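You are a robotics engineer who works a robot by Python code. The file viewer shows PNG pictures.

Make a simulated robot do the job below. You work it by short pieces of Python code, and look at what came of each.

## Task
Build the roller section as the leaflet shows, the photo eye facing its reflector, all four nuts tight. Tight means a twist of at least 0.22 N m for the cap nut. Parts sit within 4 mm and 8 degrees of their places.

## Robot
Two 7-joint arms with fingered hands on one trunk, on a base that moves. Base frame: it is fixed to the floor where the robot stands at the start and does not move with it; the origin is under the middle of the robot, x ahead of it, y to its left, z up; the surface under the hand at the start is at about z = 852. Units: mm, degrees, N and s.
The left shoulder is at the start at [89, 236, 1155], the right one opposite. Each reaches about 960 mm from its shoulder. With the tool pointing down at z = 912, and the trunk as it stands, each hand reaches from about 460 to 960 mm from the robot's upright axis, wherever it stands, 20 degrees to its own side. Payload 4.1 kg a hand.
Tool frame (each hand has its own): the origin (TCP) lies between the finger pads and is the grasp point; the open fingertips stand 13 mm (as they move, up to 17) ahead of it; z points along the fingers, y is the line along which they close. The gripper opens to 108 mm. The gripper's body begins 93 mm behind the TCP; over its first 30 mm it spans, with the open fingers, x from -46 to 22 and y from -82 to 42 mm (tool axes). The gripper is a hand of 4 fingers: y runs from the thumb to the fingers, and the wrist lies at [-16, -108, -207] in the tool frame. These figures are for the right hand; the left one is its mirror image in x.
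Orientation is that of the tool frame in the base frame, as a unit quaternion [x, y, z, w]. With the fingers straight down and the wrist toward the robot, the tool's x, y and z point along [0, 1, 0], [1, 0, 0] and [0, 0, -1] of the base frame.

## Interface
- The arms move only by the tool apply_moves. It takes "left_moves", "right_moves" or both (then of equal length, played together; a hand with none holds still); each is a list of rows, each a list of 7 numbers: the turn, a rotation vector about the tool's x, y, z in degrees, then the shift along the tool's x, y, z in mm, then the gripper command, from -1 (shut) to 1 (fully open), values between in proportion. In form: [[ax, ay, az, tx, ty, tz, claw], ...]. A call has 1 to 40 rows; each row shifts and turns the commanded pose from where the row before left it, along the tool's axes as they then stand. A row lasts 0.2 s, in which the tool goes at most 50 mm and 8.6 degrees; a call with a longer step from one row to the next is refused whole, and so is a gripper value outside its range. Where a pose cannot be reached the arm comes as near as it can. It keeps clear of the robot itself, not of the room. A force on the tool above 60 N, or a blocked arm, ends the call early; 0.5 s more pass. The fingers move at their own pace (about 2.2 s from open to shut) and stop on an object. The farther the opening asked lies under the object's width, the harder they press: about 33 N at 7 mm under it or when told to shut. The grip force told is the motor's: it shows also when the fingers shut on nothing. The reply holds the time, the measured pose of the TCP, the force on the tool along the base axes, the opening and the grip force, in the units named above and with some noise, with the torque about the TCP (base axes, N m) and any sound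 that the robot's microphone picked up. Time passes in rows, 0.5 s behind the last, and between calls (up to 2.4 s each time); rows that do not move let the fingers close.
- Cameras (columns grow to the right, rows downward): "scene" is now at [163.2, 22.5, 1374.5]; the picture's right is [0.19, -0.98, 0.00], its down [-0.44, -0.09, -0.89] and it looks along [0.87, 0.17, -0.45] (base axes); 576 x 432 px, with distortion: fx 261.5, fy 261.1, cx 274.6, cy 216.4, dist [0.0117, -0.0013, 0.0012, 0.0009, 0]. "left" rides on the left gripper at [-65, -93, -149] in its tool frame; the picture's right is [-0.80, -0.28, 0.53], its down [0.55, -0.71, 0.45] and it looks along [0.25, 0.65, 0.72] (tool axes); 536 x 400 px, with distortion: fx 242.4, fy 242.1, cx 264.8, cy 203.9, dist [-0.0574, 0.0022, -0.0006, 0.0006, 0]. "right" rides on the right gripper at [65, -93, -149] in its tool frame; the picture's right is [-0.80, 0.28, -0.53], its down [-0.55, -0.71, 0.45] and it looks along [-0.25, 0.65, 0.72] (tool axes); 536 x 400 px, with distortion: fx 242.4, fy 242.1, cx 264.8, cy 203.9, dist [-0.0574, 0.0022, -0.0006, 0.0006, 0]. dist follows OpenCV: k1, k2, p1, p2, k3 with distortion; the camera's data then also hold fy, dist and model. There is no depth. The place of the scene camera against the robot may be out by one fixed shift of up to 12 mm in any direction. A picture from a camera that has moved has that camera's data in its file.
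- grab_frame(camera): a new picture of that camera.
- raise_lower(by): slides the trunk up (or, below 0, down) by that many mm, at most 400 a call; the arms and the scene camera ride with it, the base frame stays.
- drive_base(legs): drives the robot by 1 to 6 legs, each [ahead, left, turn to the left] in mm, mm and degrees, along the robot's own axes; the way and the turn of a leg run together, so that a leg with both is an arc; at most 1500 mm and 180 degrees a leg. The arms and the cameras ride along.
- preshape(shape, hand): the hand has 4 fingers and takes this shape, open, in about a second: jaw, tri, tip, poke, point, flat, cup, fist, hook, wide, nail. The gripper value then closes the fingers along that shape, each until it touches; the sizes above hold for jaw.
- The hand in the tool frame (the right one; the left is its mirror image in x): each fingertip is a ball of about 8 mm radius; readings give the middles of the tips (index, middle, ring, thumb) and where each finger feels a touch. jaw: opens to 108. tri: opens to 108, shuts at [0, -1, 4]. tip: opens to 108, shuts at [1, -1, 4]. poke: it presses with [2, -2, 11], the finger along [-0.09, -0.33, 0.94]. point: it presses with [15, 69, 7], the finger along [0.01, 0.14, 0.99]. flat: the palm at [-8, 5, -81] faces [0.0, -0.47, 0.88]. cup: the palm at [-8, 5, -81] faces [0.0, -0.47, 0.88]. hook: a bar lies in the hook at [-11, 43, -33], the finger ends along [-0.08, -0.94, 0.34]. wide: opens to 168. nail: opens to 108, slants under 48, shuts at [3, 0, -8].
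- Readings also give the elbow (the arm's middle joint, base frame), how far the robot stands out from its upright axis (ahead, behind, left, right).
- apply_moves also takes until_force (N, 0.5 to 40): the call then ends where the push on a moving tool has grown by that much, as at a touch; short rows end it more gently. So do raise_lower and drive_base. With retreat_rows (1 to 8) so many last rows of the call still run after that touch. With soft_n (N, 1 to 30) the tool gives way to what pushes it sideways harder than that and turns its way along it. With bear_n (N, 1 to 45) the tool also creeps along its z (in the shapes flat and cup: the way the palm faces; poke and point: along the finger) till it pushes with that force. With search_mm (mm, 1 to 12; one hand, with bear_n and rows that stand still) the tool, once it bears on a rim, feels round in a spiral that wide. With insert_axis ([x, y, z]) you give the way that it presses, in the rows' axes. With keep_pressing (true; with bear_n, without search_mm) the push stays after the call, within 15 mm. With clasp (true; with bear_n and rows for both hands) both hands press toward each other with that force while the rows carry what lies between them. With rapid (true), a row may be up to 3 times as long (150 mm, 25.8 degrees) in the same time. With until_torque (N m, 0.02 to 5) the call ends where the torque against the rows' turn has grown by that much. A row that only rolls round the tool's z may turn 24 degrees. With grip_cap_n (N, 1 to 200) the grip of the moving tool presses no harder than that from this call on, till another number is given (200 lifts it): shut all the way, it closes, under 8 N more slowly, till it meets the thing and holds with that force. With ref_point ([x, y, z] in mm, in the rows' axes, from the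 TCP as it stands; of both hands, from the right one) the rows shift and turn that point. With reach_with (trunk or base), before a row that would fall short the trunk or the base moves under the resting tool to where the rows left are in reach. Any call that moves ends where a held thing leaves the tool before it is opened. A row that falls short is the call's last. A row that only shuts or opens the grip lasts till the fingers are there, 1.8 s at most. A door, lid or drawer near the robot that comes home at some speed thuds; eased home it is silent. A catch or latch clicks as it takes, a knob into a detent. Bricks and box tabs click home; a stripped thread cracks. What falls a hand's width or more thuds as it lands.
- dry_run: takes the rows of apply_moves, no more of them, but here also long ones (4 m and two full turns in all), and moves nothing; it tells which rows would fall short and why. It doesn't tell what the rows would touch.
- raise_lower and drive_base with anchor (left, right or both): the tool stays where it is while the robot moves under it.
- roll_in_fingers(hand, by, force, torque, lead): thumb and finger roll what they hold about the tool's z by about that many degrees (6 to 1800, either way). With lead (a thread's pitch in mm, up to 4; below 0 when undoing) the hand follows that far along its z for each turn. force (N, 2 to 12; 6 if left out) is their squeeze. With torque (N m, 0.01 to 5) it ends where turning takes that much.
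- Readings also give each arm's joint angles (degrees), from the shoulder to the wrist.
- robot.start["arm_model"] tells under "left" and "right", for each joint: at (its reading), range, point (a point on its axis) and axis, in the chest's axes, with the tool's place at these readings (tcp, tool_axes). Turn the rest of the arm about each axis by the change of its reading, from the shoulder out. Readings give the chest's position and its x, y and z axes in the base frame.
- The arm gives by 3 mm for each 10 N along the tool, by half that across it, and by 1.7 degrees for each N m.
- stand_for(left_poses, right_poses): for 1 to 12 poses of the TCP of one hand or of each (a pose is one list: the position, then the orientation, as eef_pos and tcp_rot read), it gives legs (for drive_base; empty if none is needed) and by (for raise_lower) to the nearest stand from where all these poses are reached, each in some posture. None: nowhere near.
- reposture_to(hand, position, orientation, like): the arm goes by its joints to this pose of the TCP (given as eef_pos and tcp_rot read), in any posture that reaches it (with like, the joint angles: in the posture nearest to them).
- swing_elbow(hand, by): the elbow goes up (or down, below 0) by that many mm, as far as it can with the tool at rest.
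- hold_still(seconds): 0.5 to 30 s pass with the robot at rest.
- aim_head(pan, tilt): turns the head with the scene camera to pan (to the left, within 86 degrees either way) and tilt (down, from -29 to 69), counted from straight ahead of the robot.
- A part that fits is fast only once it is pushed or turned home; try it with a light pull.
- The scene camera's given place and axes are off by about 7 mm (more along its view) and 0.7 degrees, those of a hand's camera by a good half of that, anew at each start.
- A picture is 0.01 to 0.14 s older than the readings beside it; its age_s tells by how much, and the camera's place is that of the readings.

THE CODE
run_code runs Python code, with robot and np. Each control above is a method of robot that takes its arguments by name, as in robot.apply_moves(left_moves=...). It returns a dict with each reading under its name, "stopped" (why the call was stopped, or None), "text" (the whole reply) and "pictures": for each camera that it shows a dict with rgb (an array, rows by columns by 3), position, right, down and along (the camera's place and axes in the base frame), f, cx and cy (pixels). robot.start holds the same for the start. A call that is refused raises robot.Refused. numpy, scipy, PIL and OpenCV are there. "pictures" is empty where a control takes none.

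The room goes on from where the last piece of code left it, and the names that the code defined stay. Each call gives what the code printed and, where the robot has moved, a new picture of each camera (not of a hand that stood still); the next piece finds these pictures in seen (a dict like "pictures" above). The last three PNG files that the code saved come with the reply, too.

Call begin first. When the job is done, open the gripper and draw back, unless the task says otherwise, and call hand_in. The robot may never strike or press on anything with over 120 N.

Request:
begin()

```text
The code runs in /workdir/runs/start0.
time: 0.0
left_eef_pos: [601.9, 363.4, 1198.7]
left_tcp_rot: [0.706, 0.708, -0.001, 0.001]
left_wrist_force: [-0.7, 0.6, 0.1]
left_ft_torque: [0.0, -0.05, -0.01]
left_finger_gap: 107.5
left_grip_force: 0.0
left_shape: jaw
left_fingertips: [[-8.9, 60.5, 3.8], [10.6, 62.4, 3.7], [27.9, 61.8, 0.3], [6.9, -60.4, 1.8]]
left_joint angles: [62.9, 71.1, -16.3, 115.5, 75.9, -106.0, 47.6]
left_elbow: [309.5, 551.0, 1170.8]
right_eef_pos: [554.2, -94.4, 1174.6]
right_tcp_rot: [0.707, 0.707, -0.001, 0.0]
right_wrist_force: [0.1, 0.6, 0.5]
right_ft_torque: [0.02, 0.0, 0.01]
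right_finger_gap: 107.6
right_grip_force: 0.1
right_shape: jaw
right_fingertips: [[9.1, 61.3, 3.7], [-10.6, 61.8, 3.9], [-28.1, 62.4, 0.1], [-6.3, -60.9, 2.3]]
right_joint angles: [96.4, 55.8, -51.0, 106.1, -102.4, 101.1, -112.3]
right_elbow: [400.7, -424.8, 1284.5]
trunk travel left (down, up): [-650.0, 290.0]
robot x, y, heading: [-0.1, -0.9, -0.1]
stands out: [683.0, 289.0, 634.0, 499.0]
chest position: [5.8, 1.4, 1142.8]
chest axes: [[1.0, 0.0, -0.0041], [0.0, 1.0, -0.0009], [0.0041, 0.0009, 1.0]]
head pan, tilt: [11.2, 26.7]
at 0 s; pictures: scene, right, left
```

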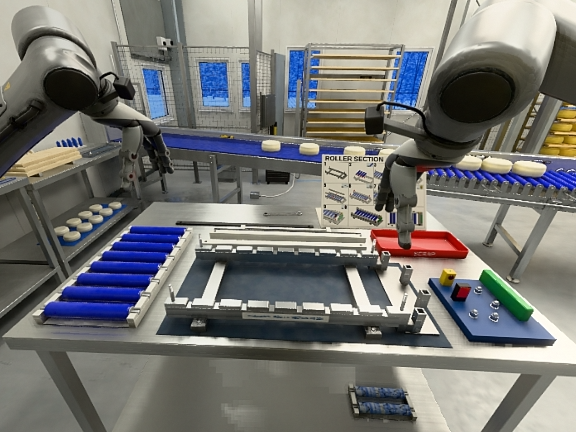

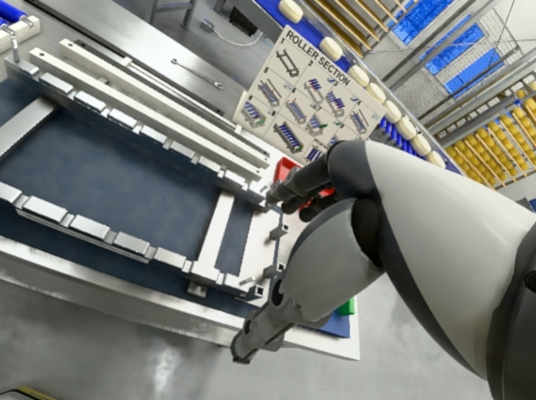

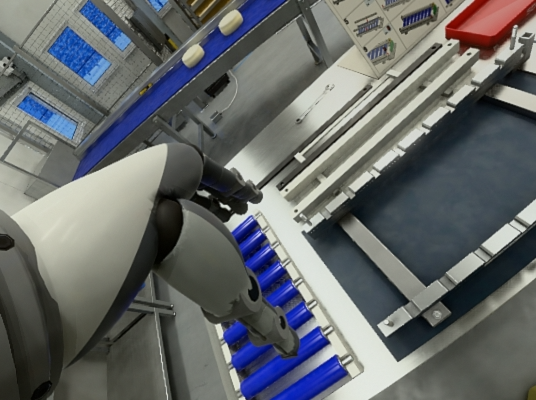

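```python
import numpy as np, cv2, time
from PIL import Image
print(robot.start.keys())
print({k:(v if k!='rgb' else v.shape) for k,v in robot.start['pictures']['scene'].items()})
print({k:(v if k!='rgb' else v.shape) for k,v in robot.start['pictures']['right'].items()})
print(robot.start['arm_model'])
def save(img,name,crop=None,s=3):
    if isinstance(img,dict): img=img['rgb']
    if crop is not None:
        x0,y0,x1,y1=crop; img=img[y0:y1,x0:x1]
    im=cv2.resize(img,None,fx=s,fy=s,interpolation=cv2.INTER_CUBIC)
    Image.fromarray(im).save(name)
P=robot.start['pictures']
save(P['scene'],'a.png',(20,130,576,380),2.5)
save(P['right'],'b.png',(220,10,400,180),6)
```

```text
dict_keys(['stopped', 'text', 'time', 'left_eef_pos', 'left_tcp_rot', 'left_wrist_force', 'left_ft_torque', 'left_finger_gap', 'left_grip_force', 'left_shape', 'left_fingertips', 'left_joint angles', 'left_elbow', 'right_eef_pos', 'right_tcp_rot', 'right_wrist_force', 'right_ft_torque', 'right_finger_gap', 'right_grip_force', 'right_shape', 'right_fingertips', 'right_joint angles', 'right_elbow', 'trunk travel left (down, up)', 'robot x, y, heading', 'stands out', 'chest position', 'chest axes', 'head pan, tilt', 'pictures', 'arm_model'])
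{'position': array([ 163.2,   22.5, 1374.5]), 'right': array([ 1.944e-01, -9.809e-01,  1.000e-04]), 'down': array([-0.4448, -0.0882, -0.8913]), 'along': array([ 0.8743,  0.1733, -0.4535]), 'f': 261.5, 'cx': 274.6, 'cy': 216.4, 'fy': 261.1, 'dist': array([ 0.0117, -0.0013,  0.0012,  0.0009,  0.    ]), 'model': 'radial', 'age_s': 0.13, 'rgb': (432, 576, 3)}
{'position': array([ 460.9,  -30.2, 1323.8]), 'right': array([ 0.2835, -0.7966,  0.5339]), 'down': array([-0.7064, -0.55  , -0.4454]), 'along': array([ 0.6485, -0.2508, -0.7187]), 'f': 242.4, 'cx': 264.8, 'cy': 203.9, 'fy': 242.1, 'dist': array([-0.0574,  0.0022, -0.0006,  0.0006,  0.    ]), 'model': 'radial', 'age_s': 0.135, 'rgb': (400, 536, 3)}
{'left': {'at': [62.93, 71.12, -16.28, 115.54, 75.9, -106.03, 47.64], 'range': [[-66.0, 170.0], [-23.0, 147.0], [-147.0, 147.0], [2.0, 144.0], [-164.0, 164.0], [-115.0, 115.0], [-172.0, 172.0]], 'point': [[65.3, 164.7, 0.7], [84.6, 234.7, 12.2], [144.8, 332.5, 10.5], [305.4, 548.7, 27.9], [365.7, 492.8, 101.3], [482.0, 377.3, 268.0], [515.4, 377.3, 224.3]], 'axis': [[0.0012, -0.9551, -0.2964], [0.4516, -0.2639, 0.8523], [-0.5243, -0.8514, 0.0142], [0.5664, -0.3612, -0.7408], [-0.3477, 0.7102, -0.6121], [-0.5867, -0.6741, -0.4488], [-0.6069, -0.0009, 0.7948]], 'slides': [False, False, False, False, False, False, False], 'tcp': [591.6, 361.3, 61.7], 'tool_axes': [[-0.0009, 1.0, 0.0005], [1.0, 0.0009, 0.0064], [0.0064, 0.0005, -1.0]]}, 'right': {'at': [96.43, 55.79, -50.97, 106.07, -102.42, 101.09, -112.28], 'range': [[-66.0, 170.0], [-23.0, 147.0], [-147.0, 147.0], [2.0, 144.0], [-164.0, 164.0], [-115.0, 115.0], [-172.0, 172.0]], 'point': [[65.3, -166.7, 0.4], [86.8, -233.1, 23.6], [175.9, -298.6, 54.7], [396.7, -426.9, 142.1], [442.6, -341.4, 194.5], [434.7, -112.9, 243.0], [468.2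, -112.9, 199.3]], 'axis': [[-0.0012, -0.9556, 0.2947], [0.1159, -0.2928, -0.9491], [0.7755, -0.5703, 0.2707], [-0.4808, -0.2558, 0.8387], [0.1784, 0.9079, 0.3793], [-0.735, 0.3793, -0.5621], [0.6076, 0.0005, -0.7942]], 'slides': [False, False, False, False, False, False, False], 'tcp': [544.5, -96.6, 36.9], 'tool_axes': [[-0.0001, 1.0, 0.0005], [1.0, 0.0001, 0.0073], [0.0073, 0.0005, -1.0]]}}
at 0 s; pictures: a.png, b.png
```

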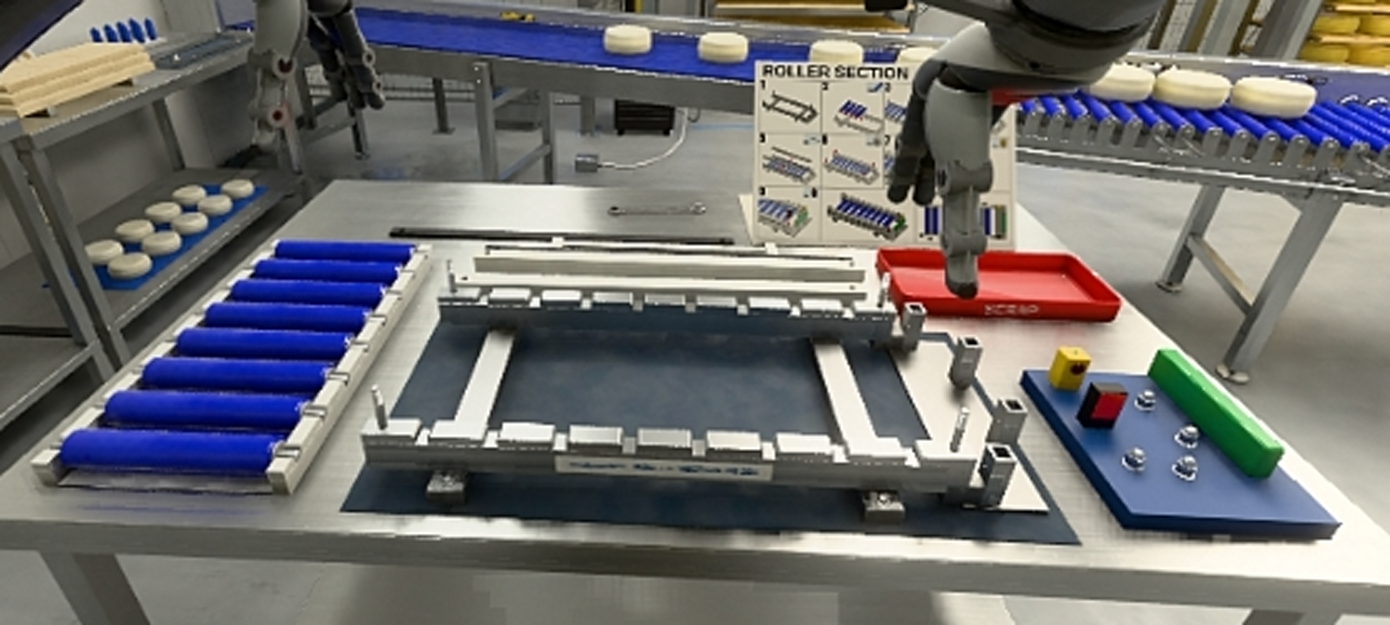

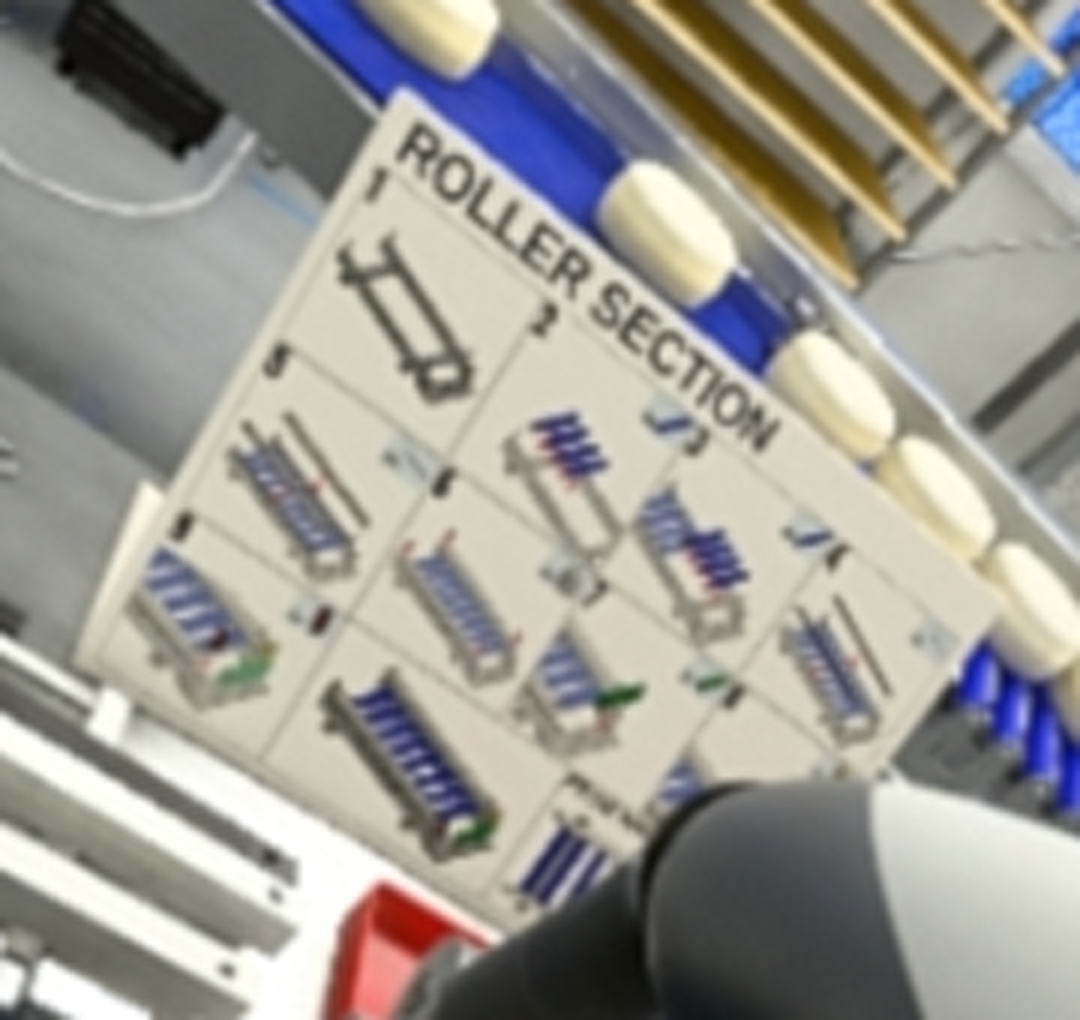

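```python
from scipy.spatial.transform import Rotation as Rot, Slerp
np.set_printoptions(precision=1,suppress=True,linewidth=160)
def Kof(p): return np.array([[p['f'],0,p['cx']],[0,p.get('fy',p['f']),p['cy']],[0,0,1.]])
def Rof(p): return np.array([p['right'],p['down'],p['along']]).T
def ray(p,uv):
    n=cv2.undistortPoints(np.array([[uv]],float),Kof(p),np.array(p['dist'],float)).ravel()
    d=Rof(p)@np.array([n[0],n[1],1.]); return d/np.linalg.norm(d)
def onz(p,uv,z):
    d=ray(p,uv); o=np.array(p['position'],float); return o+d*(z-o[2])/d[2]
def proj(p,X):
    X=np.atleast_2d(np.array(X,float)); c=(X-p['position'])@Rof(p)
    uv,_=cv2.projectPoints(c,np.zeros(3),np.zeros(3),Kof(p),np.array(p['dist'],float))
    return uv.reshape(-1,2)
def tri(obs):
    A=np.zeros((3,3));b=np.zeros(3)
    for p,uv in obs:
        d=ray(p,uv);M=np.eye(3)-np.outer(d,d);A+=M;b+=M@p['position']
    X=np.linalg.solve(A,b)
    return X,[float(np.linalg.norm(proj(p,X)[0]-uv)) for p,uv in obs]
S0=P['scene'];R0=P['right'];L0=P['left']
for n,uv in dict(tabFL=(0,338),tabFR=(576,362),tabBL=(152,202),leafBL=(320,228),leafBR=(426,228),matFL=(157,335),matFR=(453,347),matBR=(398,263),trayFL=(470,342),trayFR=(556,344),trayBL=(428,280),wrench=(283,213),rackFL=(35,324),rackFR=(136,327),rackBR=(192,232)).items():
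    print(n,onz(S0,uv,852))
print(tri([(S0,(322,154)),(R0,(287,24.5))]))
print(tri([(S0,(426,153)),(R0,(386,110))]))
```

```text
tabFL [447.  720.3 852. ]
tabFR [ 636.6 -524.3  852. ]
tabBL [1207.4  846.6  852. ]
leafBL [1104.6   21.7  852. ]
leafBR [1188.9 -397.   852. ]
matFL [521.1 372.1 852. ]
matFR [ 622.3 -288.6  852. ]
matBR [ 920.7 -236.4  852. ]
trayFL [ 643.9 -330.9  852. ]
trayFR [ 677.5 -515.3  852. ]
trayBL [ 850.8 -305.3  852. ]
wrench [1211.2  191.5  852. ]
rackFL [493.9 680.7 852. ]
rackFR [531.7 434.7 852. ]
rackBR [974.3 515.2 852. ]
(array([1328.9,   39.7, 1094.3]), [1.0528459077310819, 1.7648681004976592])
(array([1090. , -289.6, 1169.7]), [1.365369136883116, 1.7294704299089867])
at 0 s; pictures: none, as the robot has not moved
```

```python
ST=dict(robot.start)
def upd(r):
    global ST
    for k,v in r.items():
        if k!='pictures': ST[k]=v
    return r
def pose(h):
    return np.array(ST[h+'_eef_pos'],float),Rot.from_quat(ST[h+'_tcp_rot'])
GR={'left':1.0,'right':1.0}
def rows_between(p0,R0_,p1,R1,g,step=40,astep=7,n=None):
    p0=np.array(p0,float);p1=np.array(p1,float)
    ang=np.degrees((R0_.inv()*R1).magnitude()); d=np.linalg.norm(p1-p0)
    if n is None: n=max(1,int(np.ceil(max(d/step,ang/astep))))
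    rv=(R0_.inv()*R1).as_rotvec()/n
    rows=[];R=R0_
    for i in range(n):
        t=R.inv().apply((p1-p0)/n)
        rows.append([*map(float,np.degrees(rv)),*map(float,t),float(g)])
        R=R*Rot.from_rotvec(rv)
    return rows
def brief(h,r=None):
    r=r or ST
    p,R=pose(h)
    print(h,'t',ST['time'],'p',p,'x',R.as_matrix()[:,0].round(3).tolist(),'z',R.as_matrix()[:,2].round(3).tolist(),'F',ST[h+'_wrist_force'],'T',ST[h+'_ft_torque'],'gap',ST[h+'_finger_gap'],'gf',ST[h+'_grip_force'],'stop',r.get('stopped'))
def Rdown(yaw=0,pitch=0,roll=0):
    # fingers down, y (thumb->fingers) along heading yaw; pitch>0 tips the fingers forward
    B=Rot.from_matrix(np.array([[0,1,0],[1,0,0],[0,0,-1.]]).T)
    return Rot.from_euler('z',yaw,degrees=True)*Rot.from_euler('y',-pitch,degrees=True)*Rot.from_euler('x',roll,degrees=True)*B
def dry(h,p1,R1):
    p0,R0_=pose(h)
    rows=rows_between(p0,R0_,p1,R1,GR[h])
    r=robot.dry_run(**{h+'_moves':rows}); print(r['text']); return r
CAMT={'right':np.array([65,-93,-149.]),'left':np.array([-65,-93,-149.])}
R1=Rdown(10,25); cam=np.array([880,-120,1130]); p1=cam-R1.apply(CAMT['right']); print(p1)
r=dry('right',p1,R1)
print(r.keys())
```

```text
[1036.3 -158.4 1034.3]
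right hand would fall short: row 11, 12, 13 (row 11: joint 7 at its end (1 is at the shoulder); short by 7.0 mm and 0.0 degrees; no clear posture reaches the last pose from here; it does with the base 100.0 mm ahead and 0.0 to the left; with reach_with the robot looks for a place from which the rows are in reach)
right fingertips at the last pose, as now bent (base frame): [[1090.0, -141.0, 1058.0], [1094.0, -159.0, 1059.0], [1095.0, -177.0, 1062.0], [983.0, -176.0, 1009.0]]
dict_keys(['stopped', 'text', 'right hand would fall short', 'right fingertips at the last pose, as now bent (base frame)', 'pictures'])
at 0 s; pictures: scene
```

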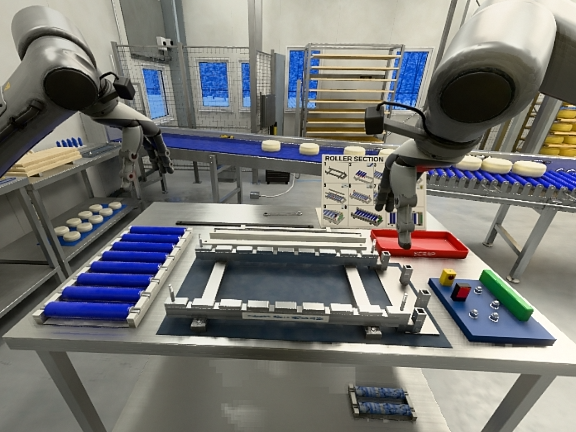

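```python
LOG=[]
def mv(h,p1,R1=None,g=None,step=40,astep=7,n=None,still=0,quiet=False,**kw):
    p0,R0_=pose(h)
    if R1 is None: R1=R0_
    if g is not None: GR[h]=g
    rows=rows_between(p0,R0_,p1,R1,GR[h],step,astep,n)
    rows+=[[0,0,0,0,0,0,float(GR[h])]]*still
    r=None
    while rows:
        r=upd(robot.apply_moves(**{h+'_moves':rows[:40]},**kw)); rows=rows[40:]
        if r['stopped']: break
    if not quiet: brief(h,r)
    return r
def grab(c):
    r=robot.grab_frame(camera=c); upd(r); return r['pictures'][c]
R1=Rdown(10,22); cam=np.array([790,-120,1160]); p1=cam-R1.apply(CAMT['right']); print(p1)
r=mv('right',p1,R1)
print(r['text'])
A1=grab('right')
save(A1,'a.png',None,2.5)
```

```text
[ 941.2 -159.3 1056.7]
right t 2.8 p [ 939.3 -160.1 1057.8] x [-0.174, 0.985, -0.0] z [0.367, 0.064, -0.928] F [-1.1, 1.3, 0.0] T [-0.02, -0.01, -0.04] gap 107.6 gf 0.1 stop None
time: 2.8
left_eef_pos: [601.6, 363.7, 1199.5]
left_tcp_rot: [0.707, 0.708, -0.001, 0.001]
left_wrist_force: [-0.7, 0.4, -0.1]
left_ft_torque: [-0.03, -0.01, 0.03]
left_finger_gap: 107.5
left_grip_force: 0.0
left_shape: jaw
left_fingertips: [[-8.9, 60.5, 3.8], [10.6, 62.4, 3.7], [27.9, 61.8, 0.3], [6.9, -60.4, 1.8]]
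left_joint angles: [62.9, 71.3, -16.1, 115.7, 76.1, -106.1, 47.8]
left_elbow: [307.5, 548.7, 1171.2]
right_eef_pos: [939.3, -160.1, 1057.8]
right_tcp_rot: [0.631, 0.752, 0.145, 0.122]
right_wrist_force: [-1.1, 1.3, 0.0]
right_ft_torque: [-0.02, -0.01, -0.04]
right_finger_gap: 107.6
right_grip_force: 0.1
right_shape: jaw
right_fingertips: [[9.1, 61.3, 3.7], [-10.6, 61.8, 3.9], [-28.1, 62.4, 0.1], [-6.3, -60.9, 2.3]]
right_joint angles: [83.1, 36.6, -53.0, 40.0, -114.8, 42.9, -168.7]
right_elbow: [460.3, -341.2, 1169.3]
right joints allow a turn about the tool's z of: [60.0, 0.0]
trunk travel left (down, up): [-650.0, 290.0]
robot x, y, heading: [-0.1, -0.9, -0.1]
stands out: [1013.0, 289.0, 635.0, 414.0]
chest position: [5.3, 0.4, 1142.4]
chest axes: [[1.0, -0.0001, -0.0047], [0.0001, 1.0, -0.0009], [0.0047, 0.0009, 1.0]]
head pan, tilt: [11.2, 26.7]
at 3 s; pictures: scene, right, a.png
```

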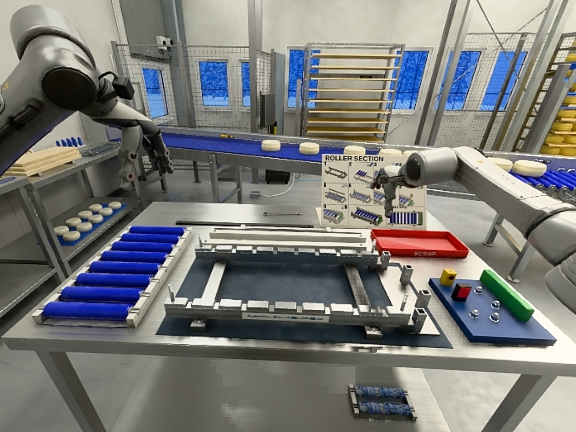

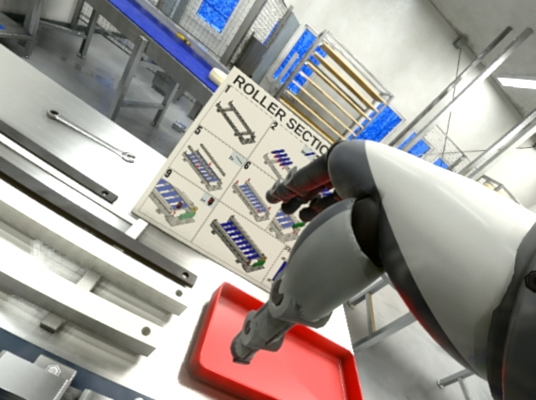

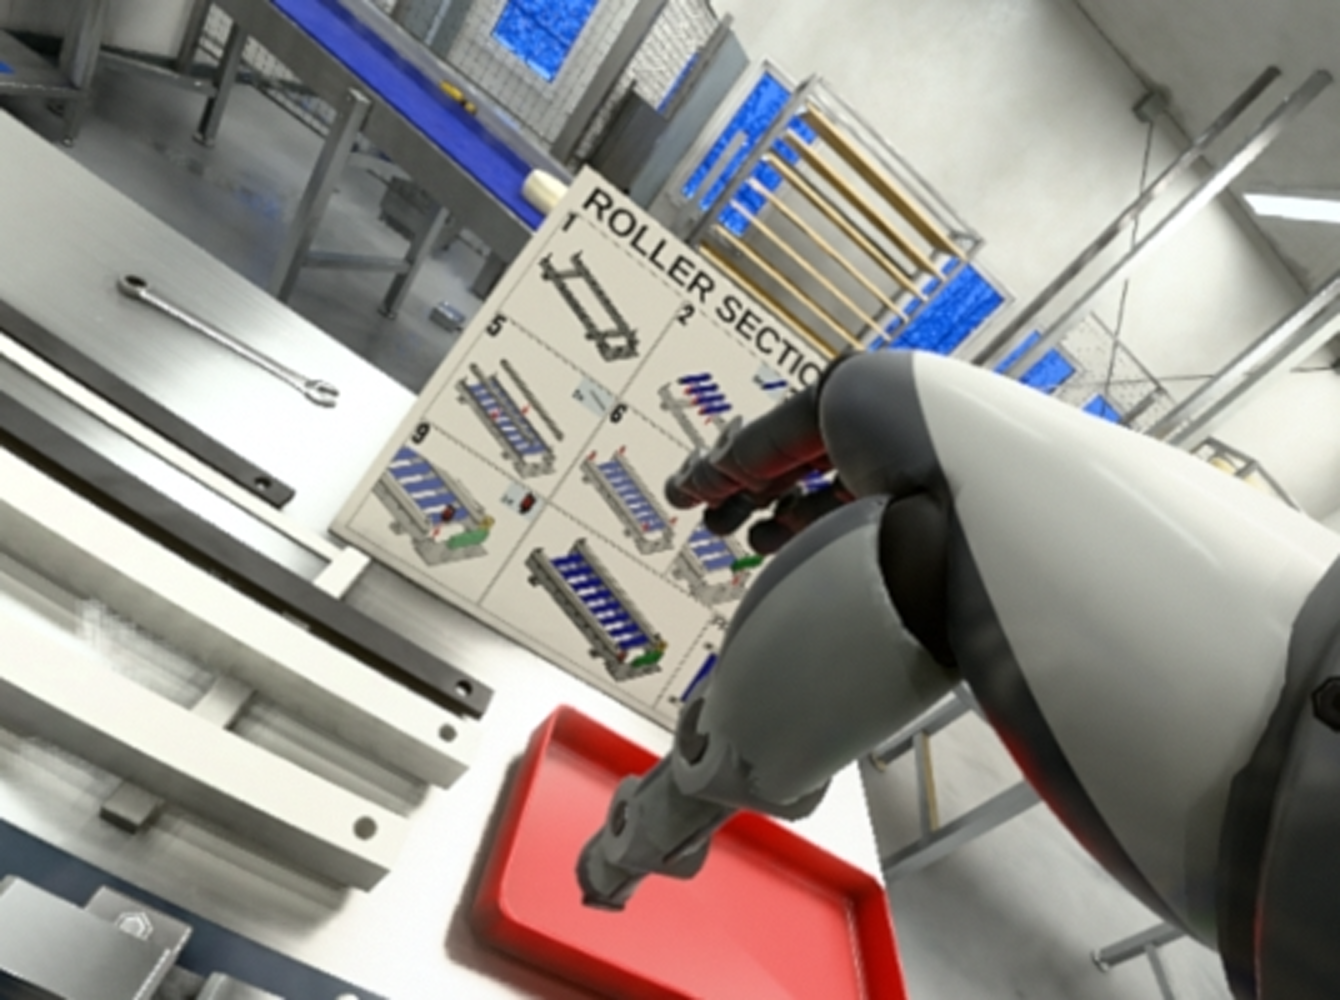

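```python
S1=grab('scene')
print(tri([(S0,(322,154)),(R0,(287,24.5)),(A1,(585/2.5,166/2.5))]))
print(tri([(S0,(320,228)),(R0,(233,120)),(A1,(331/2.5,529/2.5))]))
print(tri([(S0,(264,214)),(R0,(174,61)),(A1,(131/2.5,286/2.5))]))
print(tri([(S0,(301,213)),(R0,(219,86)),(A1,(325/2.5,396/2.5))]))
def ortho(p,O,U,V,w,h,s):
    # image of a plane: O origin, U,V unit axes, w,h mm, s px per mm
    u,v=np.meshgrid(np.arange(int(w*s))/s,np.arange(int(h*s))/s)
    X=np.array(O)[None,None]+u[...,None]*np.array(U)+v[...,None]*np.array(V)
    c=(X-p['position'])@Rof(p)
    z=np.maximum(c[...,2],1e-3);x=c[...,0]/z;y=c[...,1]/z
    k1,k2,p1,p2,k3=p['dist'];r2=x*x+y*y
    f=1+k1*r2+k2*r2*r2
    xd=x*f+2*p1*x*y+p2*(r2+2*x*x);yd=y*f+p1*(r2+2*y*y)+2*p2*x*y
    mx=(p['f']*xd+p['cx']).astype(np.float32);my=(p['fy']*yd+p['cy']).astype(np.float32)
    bad=(r2>3.5)|(c[...,2]<1);mx[bad]=-10
    return cv2.remap(p['rgb'],mx,my,cv2.INTER_CUBIC)
save(S1,'a.png',(290,130,480,280),6)
```

```text
(array([1248.2,   36.1, 1114.8]), [1.2297182047816044, 2.337198853130237, 0.3542553820807066])
(array([1104.2,   12. ,  848.1]), [2.5823826869794426, 2.4148902310290983, 2.7080641039005133])
(array([1164.8,  261. ,  852.8]), [2.6628087322447604, 3.18105370846112, 2.3039918262344763])
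(array([1199.8,  106.7,  858.4]), [1.56287188396827, 1.4678595128330554, 1.4332016067203728])
at 3 s; pictures: a.png
```

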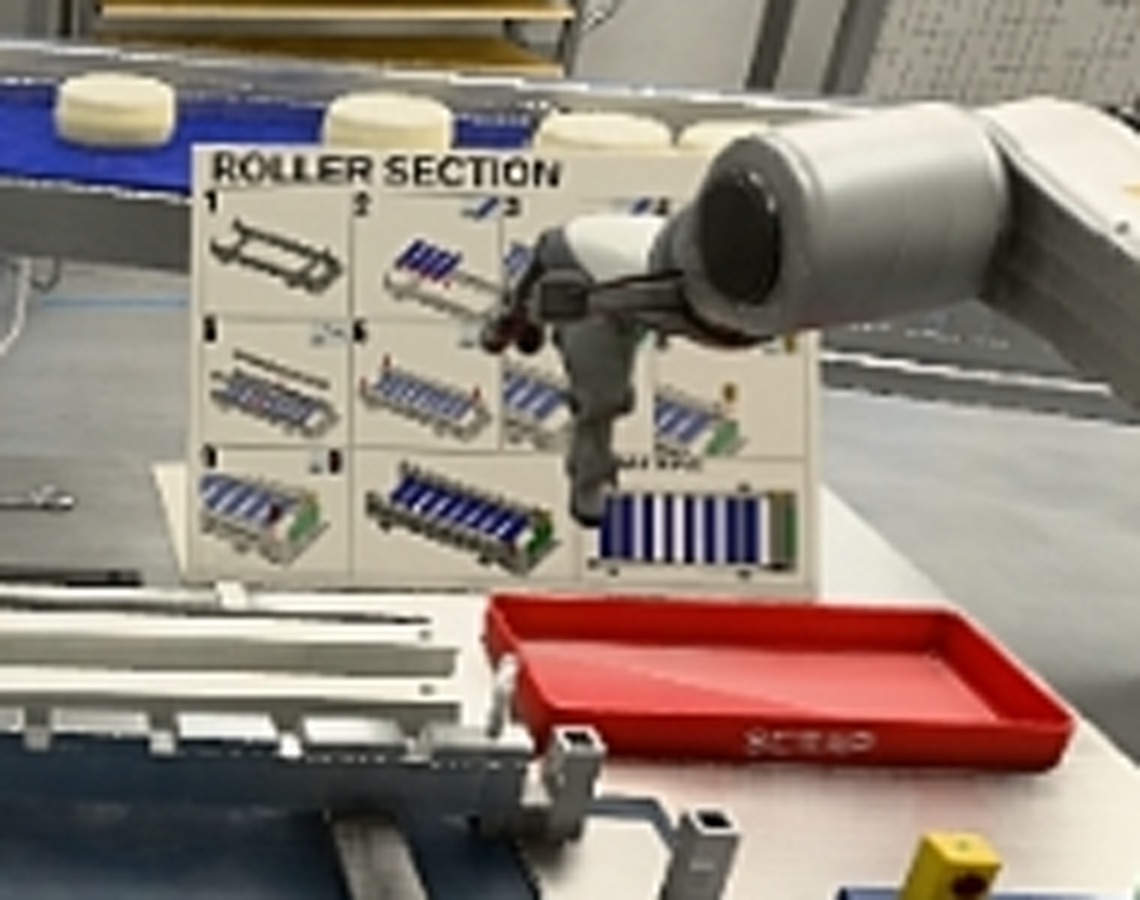

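```python
r=mv('right',[650,-250,1150],Rdown(0,5))
r=upd(robot.drive_base(legs=[[0,0,9],[150,-60,0]]))
print(r['text'])
```

```text
right t 5.6 p [ 650.  -252.  1149.8] x [-0.007, 1.0, -0.0] z [0.09, 0.0, -0.996] F [-0.7, -0.1, 0.3] T [0.0, 0.02, 0.0] gap 107.7 gf 0.1 stop None
time: 8.4
left_eef_pos: [696.4, 415.0, 1199.9]
left_tcp_rot: [0.651, 0.759, -0.001, 0.001]
left_wrist_force: [-0.8, -0.2, 0.6]
left_ft_torque: [0.01, 0.03, 0.01]
left_finger_gap: 107.5
left_grip_force: 0.1
left_shape: jaw
left_fingertips: [[-8.9, 60.5, 3.8], [10.6, 62.4, 3.7], [27.9, 61.8, 0.3], [6.9, -60.4, 1.8]]
left_joint angles: [62.5, 71.2, -16.2, 115.8, 75.9, -105.7, 47.7]
left_elbow: [376.8, 553.9, 1172.4]
right_eef_pos: [840.1, -185.6, 1151.3]
right_tcp_rot: [0.648, 0.761, 0.035, 0.029]
right_wrist_force: [-1.4, 0.9, 0.3]
right_ft_torque: [0.01, 0.0, -0.04]
right_finger_gap: 107.7
right_grip_force: 0.0
right_shape: jaw
right_fingertips: [[9.1, 61.3, 3.7], [-10.6, 61.8, 3.9], [-28.1, 62.4, 0.1], [-6.3, -60.9, 2.3]]
right_joint angles: [83.3, 72.6, -49.9, 98.6, -105.6, 82.4, -135.7]
right_elbow: [564.1, -503.2, 1245.8]
trunk travel left (down, up): [-653.0, 287.0]
robot x, y, heading: [163.0, -38.5, 9.0]
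stands out: [727.0, 289.0, 634.0, 599.0]
chest position: [163.4, -36.3, 1145.3]
chest axes: [[0.9881, 0.1541, -0.0038], [-0.1541, 0.9881, -0.0002], [0.0038, 0.0008, 1.0]]
head pan, tilt: [11.2, 26.7]
at 8 s; pictures: scene, right, left
```

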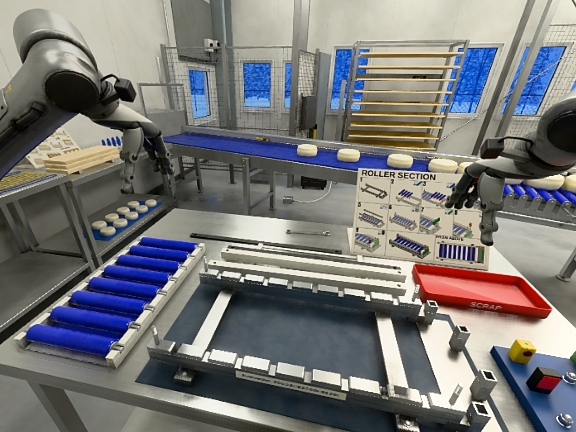

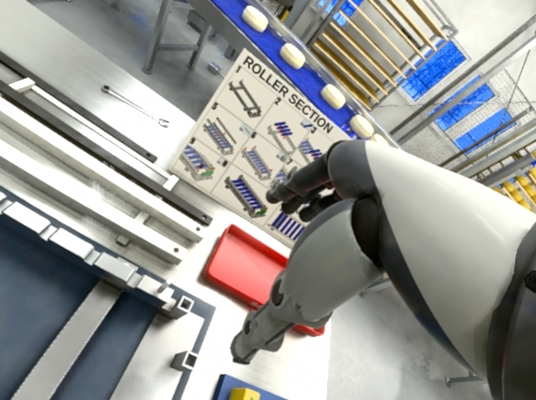

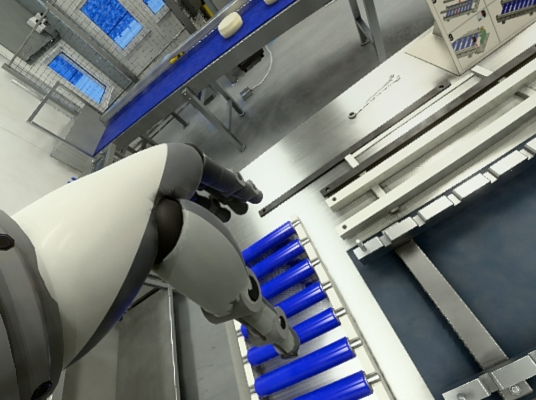

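```python
B1=dict(seen)
LO=np.array([1248.,36,1115]);LV=-np.array([144,24,263.]);LV/=np.linalg.norm(LV);LU=np.array([0.165,-0.986,0]);LN=np.cross(LV,LU);print(LN)
HB=np.array([[x,y,z] for x in(-51,25) for y in(-70,78) for z in(-140,12)],float)
def leafview(u,v,d,yaw,pitch,go=True):
    R1=Rdown(yaw,pitch);cam=LO+u*LU+v*LV+d*LN
    p1=cam-R1.apply(CAMT['right'])
    pts=p1+R1.apply(HB)
    print('tcp',p1,'clear',((pts-LO)@LN).min(),'zmin',pts[:,2].min())
    return p1,R1
p1,R1=leafview(120,130,230,-5,10)
dry('right',p1,R1)
```

```text
[-0.9 -0.1  0.5]
tcp [1118.6 -200.9  982.3] clear 9.93284987254826 zmin 958.36911929
every row is in reach
right fingertips at the last pose, as now bent (base frame): [[1181.0, -197.0, 988.0], [1180.0, -216.0, 988.0], [1178.0, -234.0, 992.0], [1060.0, -203.0, 969.0]]
at 8 s; pictures: scene
```

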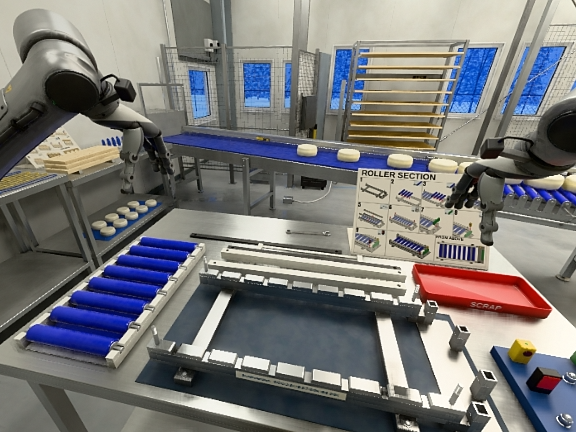

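```python
def campic(h,p1,R1):
    c=P[h]; R0_=Rot.from_quat(robot.start[h+'_tcp_rot']); M=R1*R0_.inv()
    d=dict(c); d['position']=p1+R1.apply(CAMT[h])
    for k in('right','down','along'): d[k]=M.apply(c[k])
    return d
for yaw,pitch in[(-20,10),(-35,10),(-35,0),(-45,10),(-45,0)]:
    p1,R1=leafview(120,120,230,yaw,pitch)
    c=campic('right',p1,R1)
    print(yaw,pitch,proj(c,[LO+a*LU+b*LV for a,b in[(0,30),(210,30),(0,300),(210,300),(100,150)]]).round().tolist())
```

```text
tcp [1100.2 -226.3  991.1] clear 35.17989272724556 zmin 967.1124529600703
-20 10 [[-59.0, -180.0], [260.0, 18.0], [-102.0, 255.0], [169.0, 269.0], [79.0, 101.0]]
tcp [1071.  -245.7  991.1] clear 69.4338196073405 zmin 967.1124529600703
-35 10 [[-56951.0, -49113.0], [187.0, -38.0], [-165.0, 297.0], [140.0, 252.0], [-10.0, 83.0]]
tcp [1051.  -231.7  972.7] clear 69.65013364464801 zmin 960.6725931086964
-35 0 [[-265381.0, -256334.0], [214.0, -100.0], [-104.0, 246.0], [167.0, 212.0], [22.0, 44.0]]
tcp [1049.2 -254.1  991.1] clear 96.14152443883984 zmin 967.1124529600703
-45 10 [[1360638.0, 945943.0], [125.0, -80.0], [-207.0, 336.0], [117.0, 244.0], [-82.0, 79.0]]
tcp [1031.9 -236.8  972.7] clear 93.41976088711954 zmin 960.6725931086964
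-45 0 [[909472.0, 680604.0], [147.0, -145.0], [-135.0, 279.0], [146.0, 204.0], [-46.0, 41.0]]
at 8 s; pictures: none, as the robot has not moved
```

```python
p1,R1=leafview(50,130,260,-15,22)
c=campic('right',p1,R1)
print(proj(c,[LO+a*LU+b*LV for a,b in[(0,30),(210,30),(0,300),(210,300),(100,150)]]).round().tolist())
r=mv('right',p1,R1)
A2=grab('right')
Image.fromarray(ortho(A2,LO-20*LU-20*LV,LU,LV,340,340,3.5)).save('a.png')
```

```text
tcp [1090.3 -160.7 1024.2] clear 58.92476538581799 zmin 986.8241666518792
[[94.0, -14.0], [282.0, 115.0], [-18.0, 291.0], [200.0, 309.0], [157.0, 170.0]]
right t 11.1 p [1091.4 -159.6 1021.3] x [0.259, 0.966, 0.003] z [0.362, -0.094, -0.928] F [0.2, -0.6, -0.2] T [0.0, -0.02, 0.0] gap 107.7 gf 0.1 stop None
at 11 s; pictures: scene, right, a.png
```

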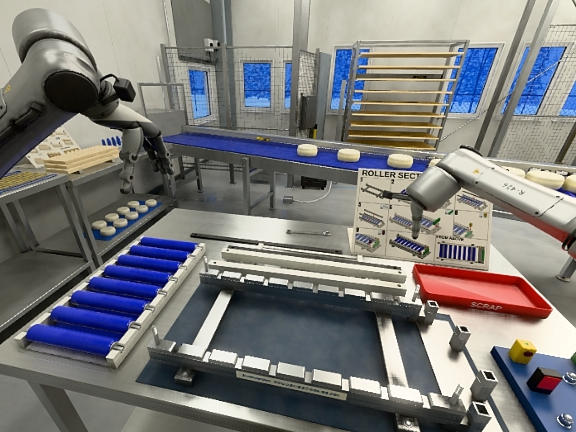

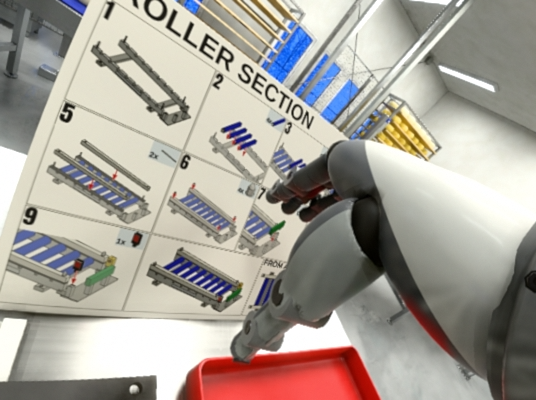

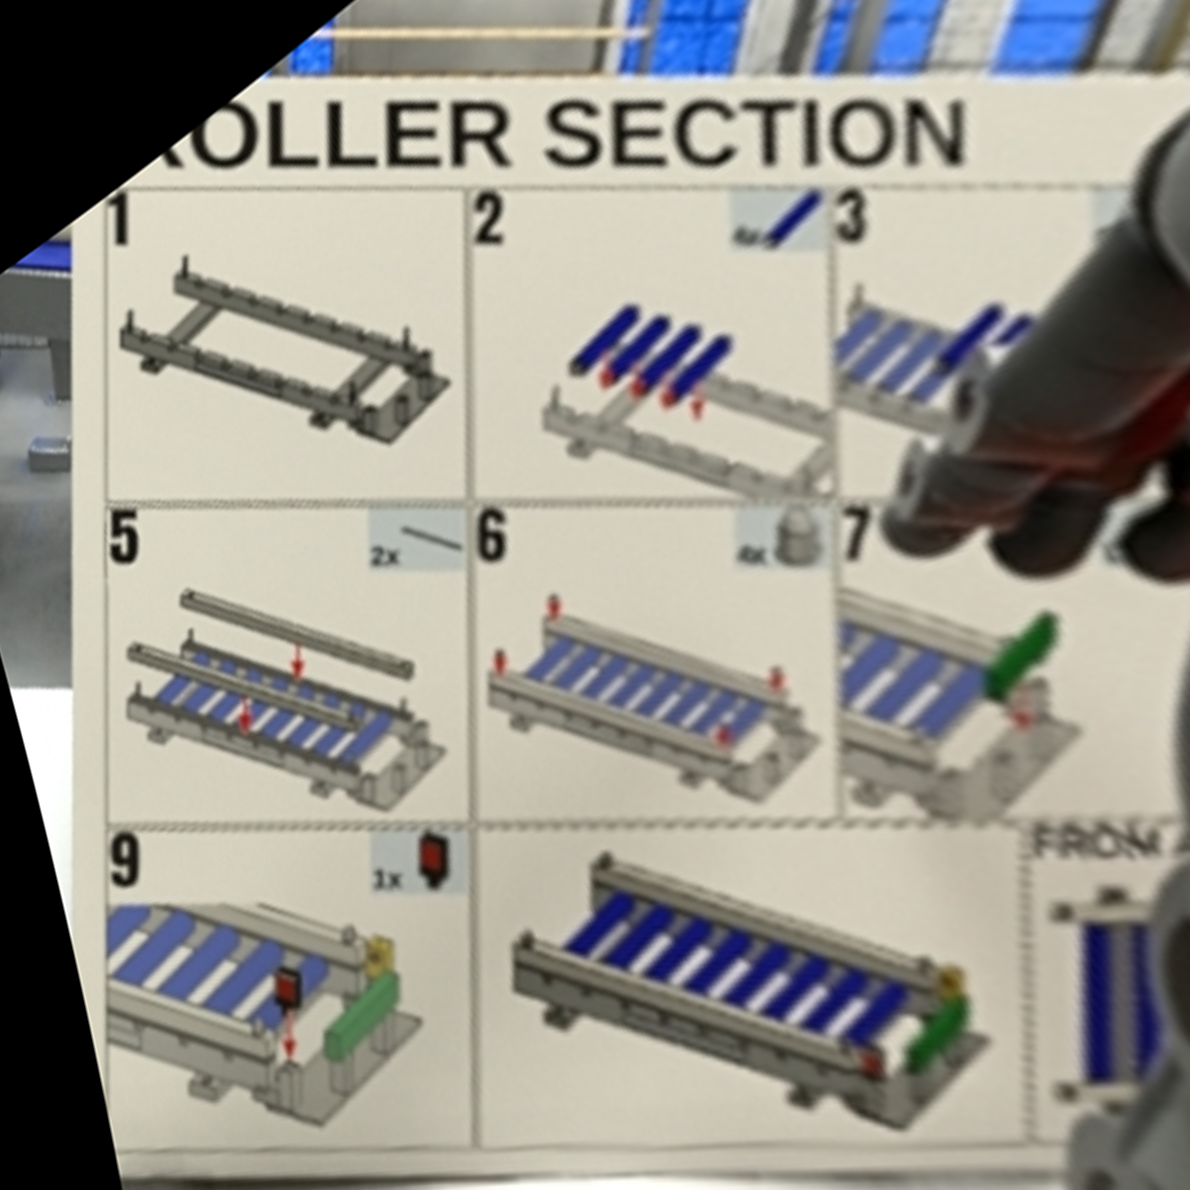

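```python
p1,R1=leafview(290,130,260,-15,22)
r=mv('right',p1,R1)
A3=grab('right')
Image.fromarray(ortho(A3,LO+120*LU-0*LV,LU,LV,320,320,3.7)).save('a.png')
```

```text
tcp [1129.9 -397.4 1024.2] clear 58.92476538581806 zmin 986.8241666518792
right t 13.4 p [1132.3 -399.  1026.3] x [0.26, 0.966, 0.001] z [0.364, -0.097, -0.926] F [0.3, 0.5, -0.4] T [0.01, 0.0, 0.01] gap 107.7 gf 0.0 stop None
at 13 s; pictures: scene, right, a.png
```

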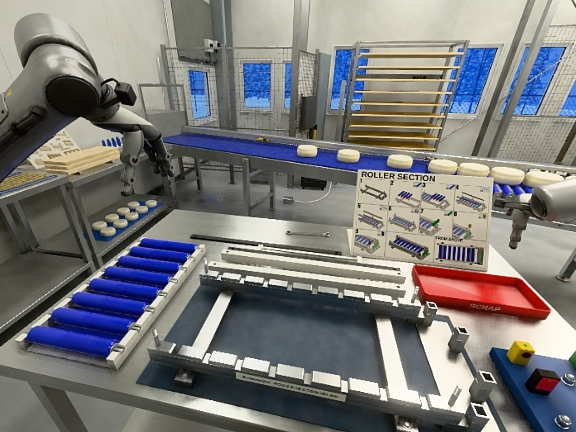

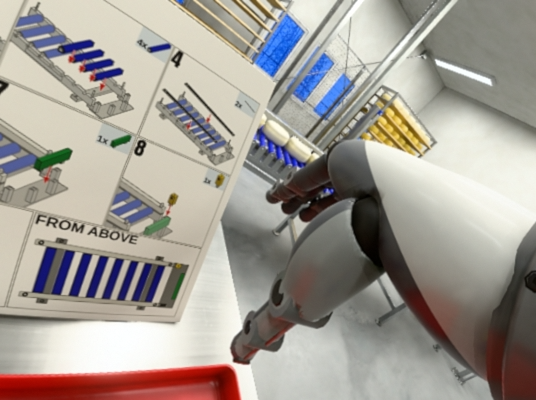

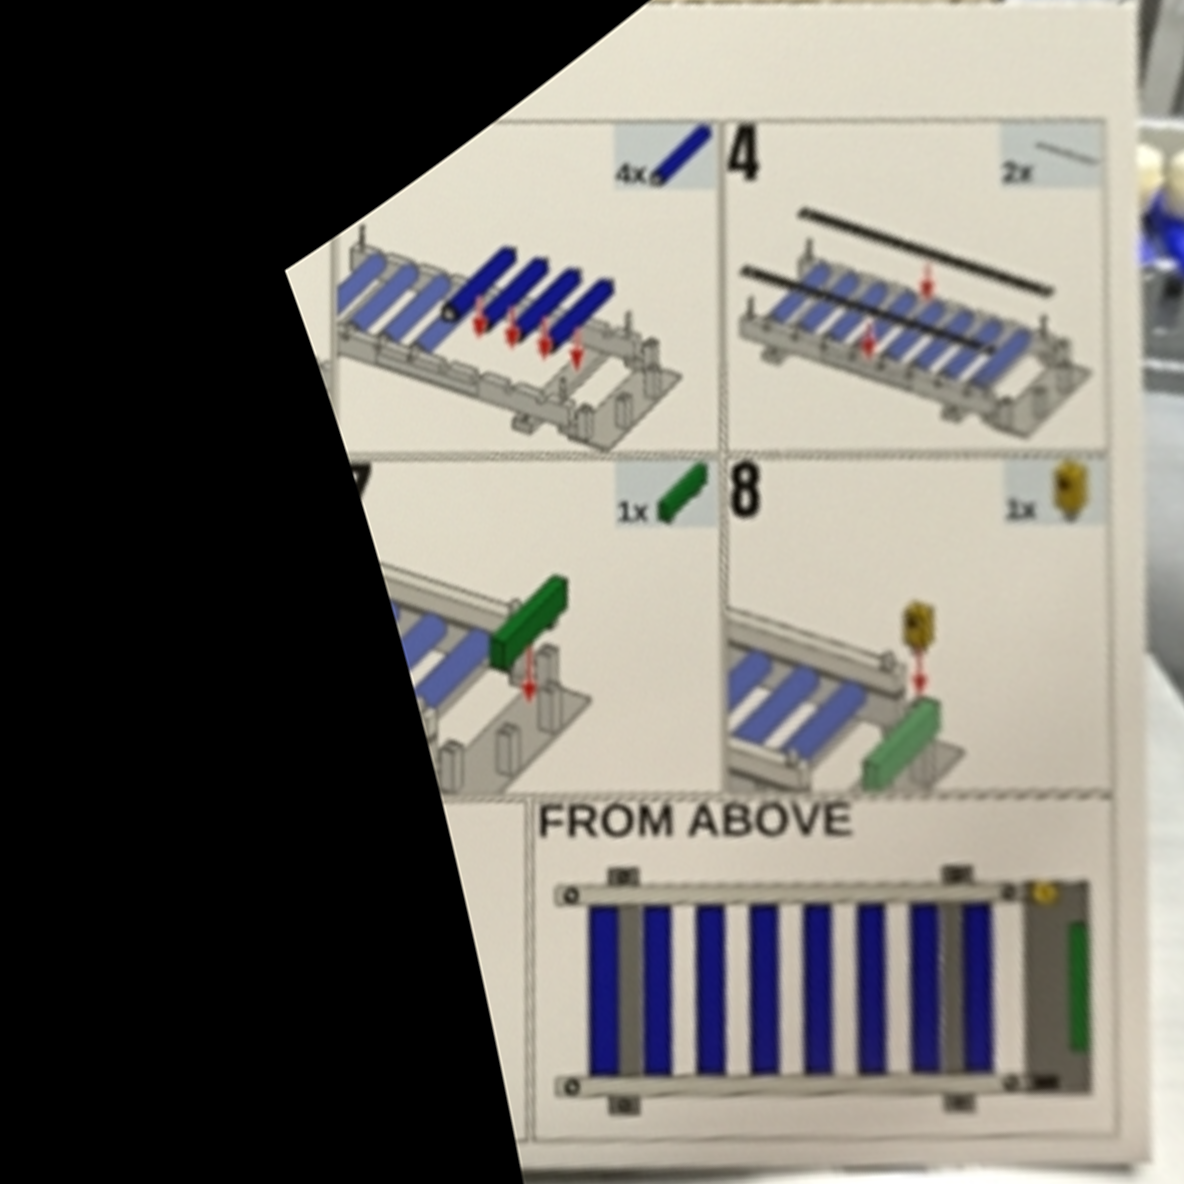

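```python
Image.fromarray(ortho(A2,LO+5*LU+210*LV,LU,LV,280,100,5.5)).save('a.png')
Image.fromarray(ortho(A3,LO+215*LU+120*LV,LU,LV,210,195,6)).save('b.png')
Image.fromarray(ortho(A2,LO+5*LU+30*LV,LU,LV,220,190,6)).save('c.png')
```

```text
at 13 s; pictures: a.png, b.png, c.png
```

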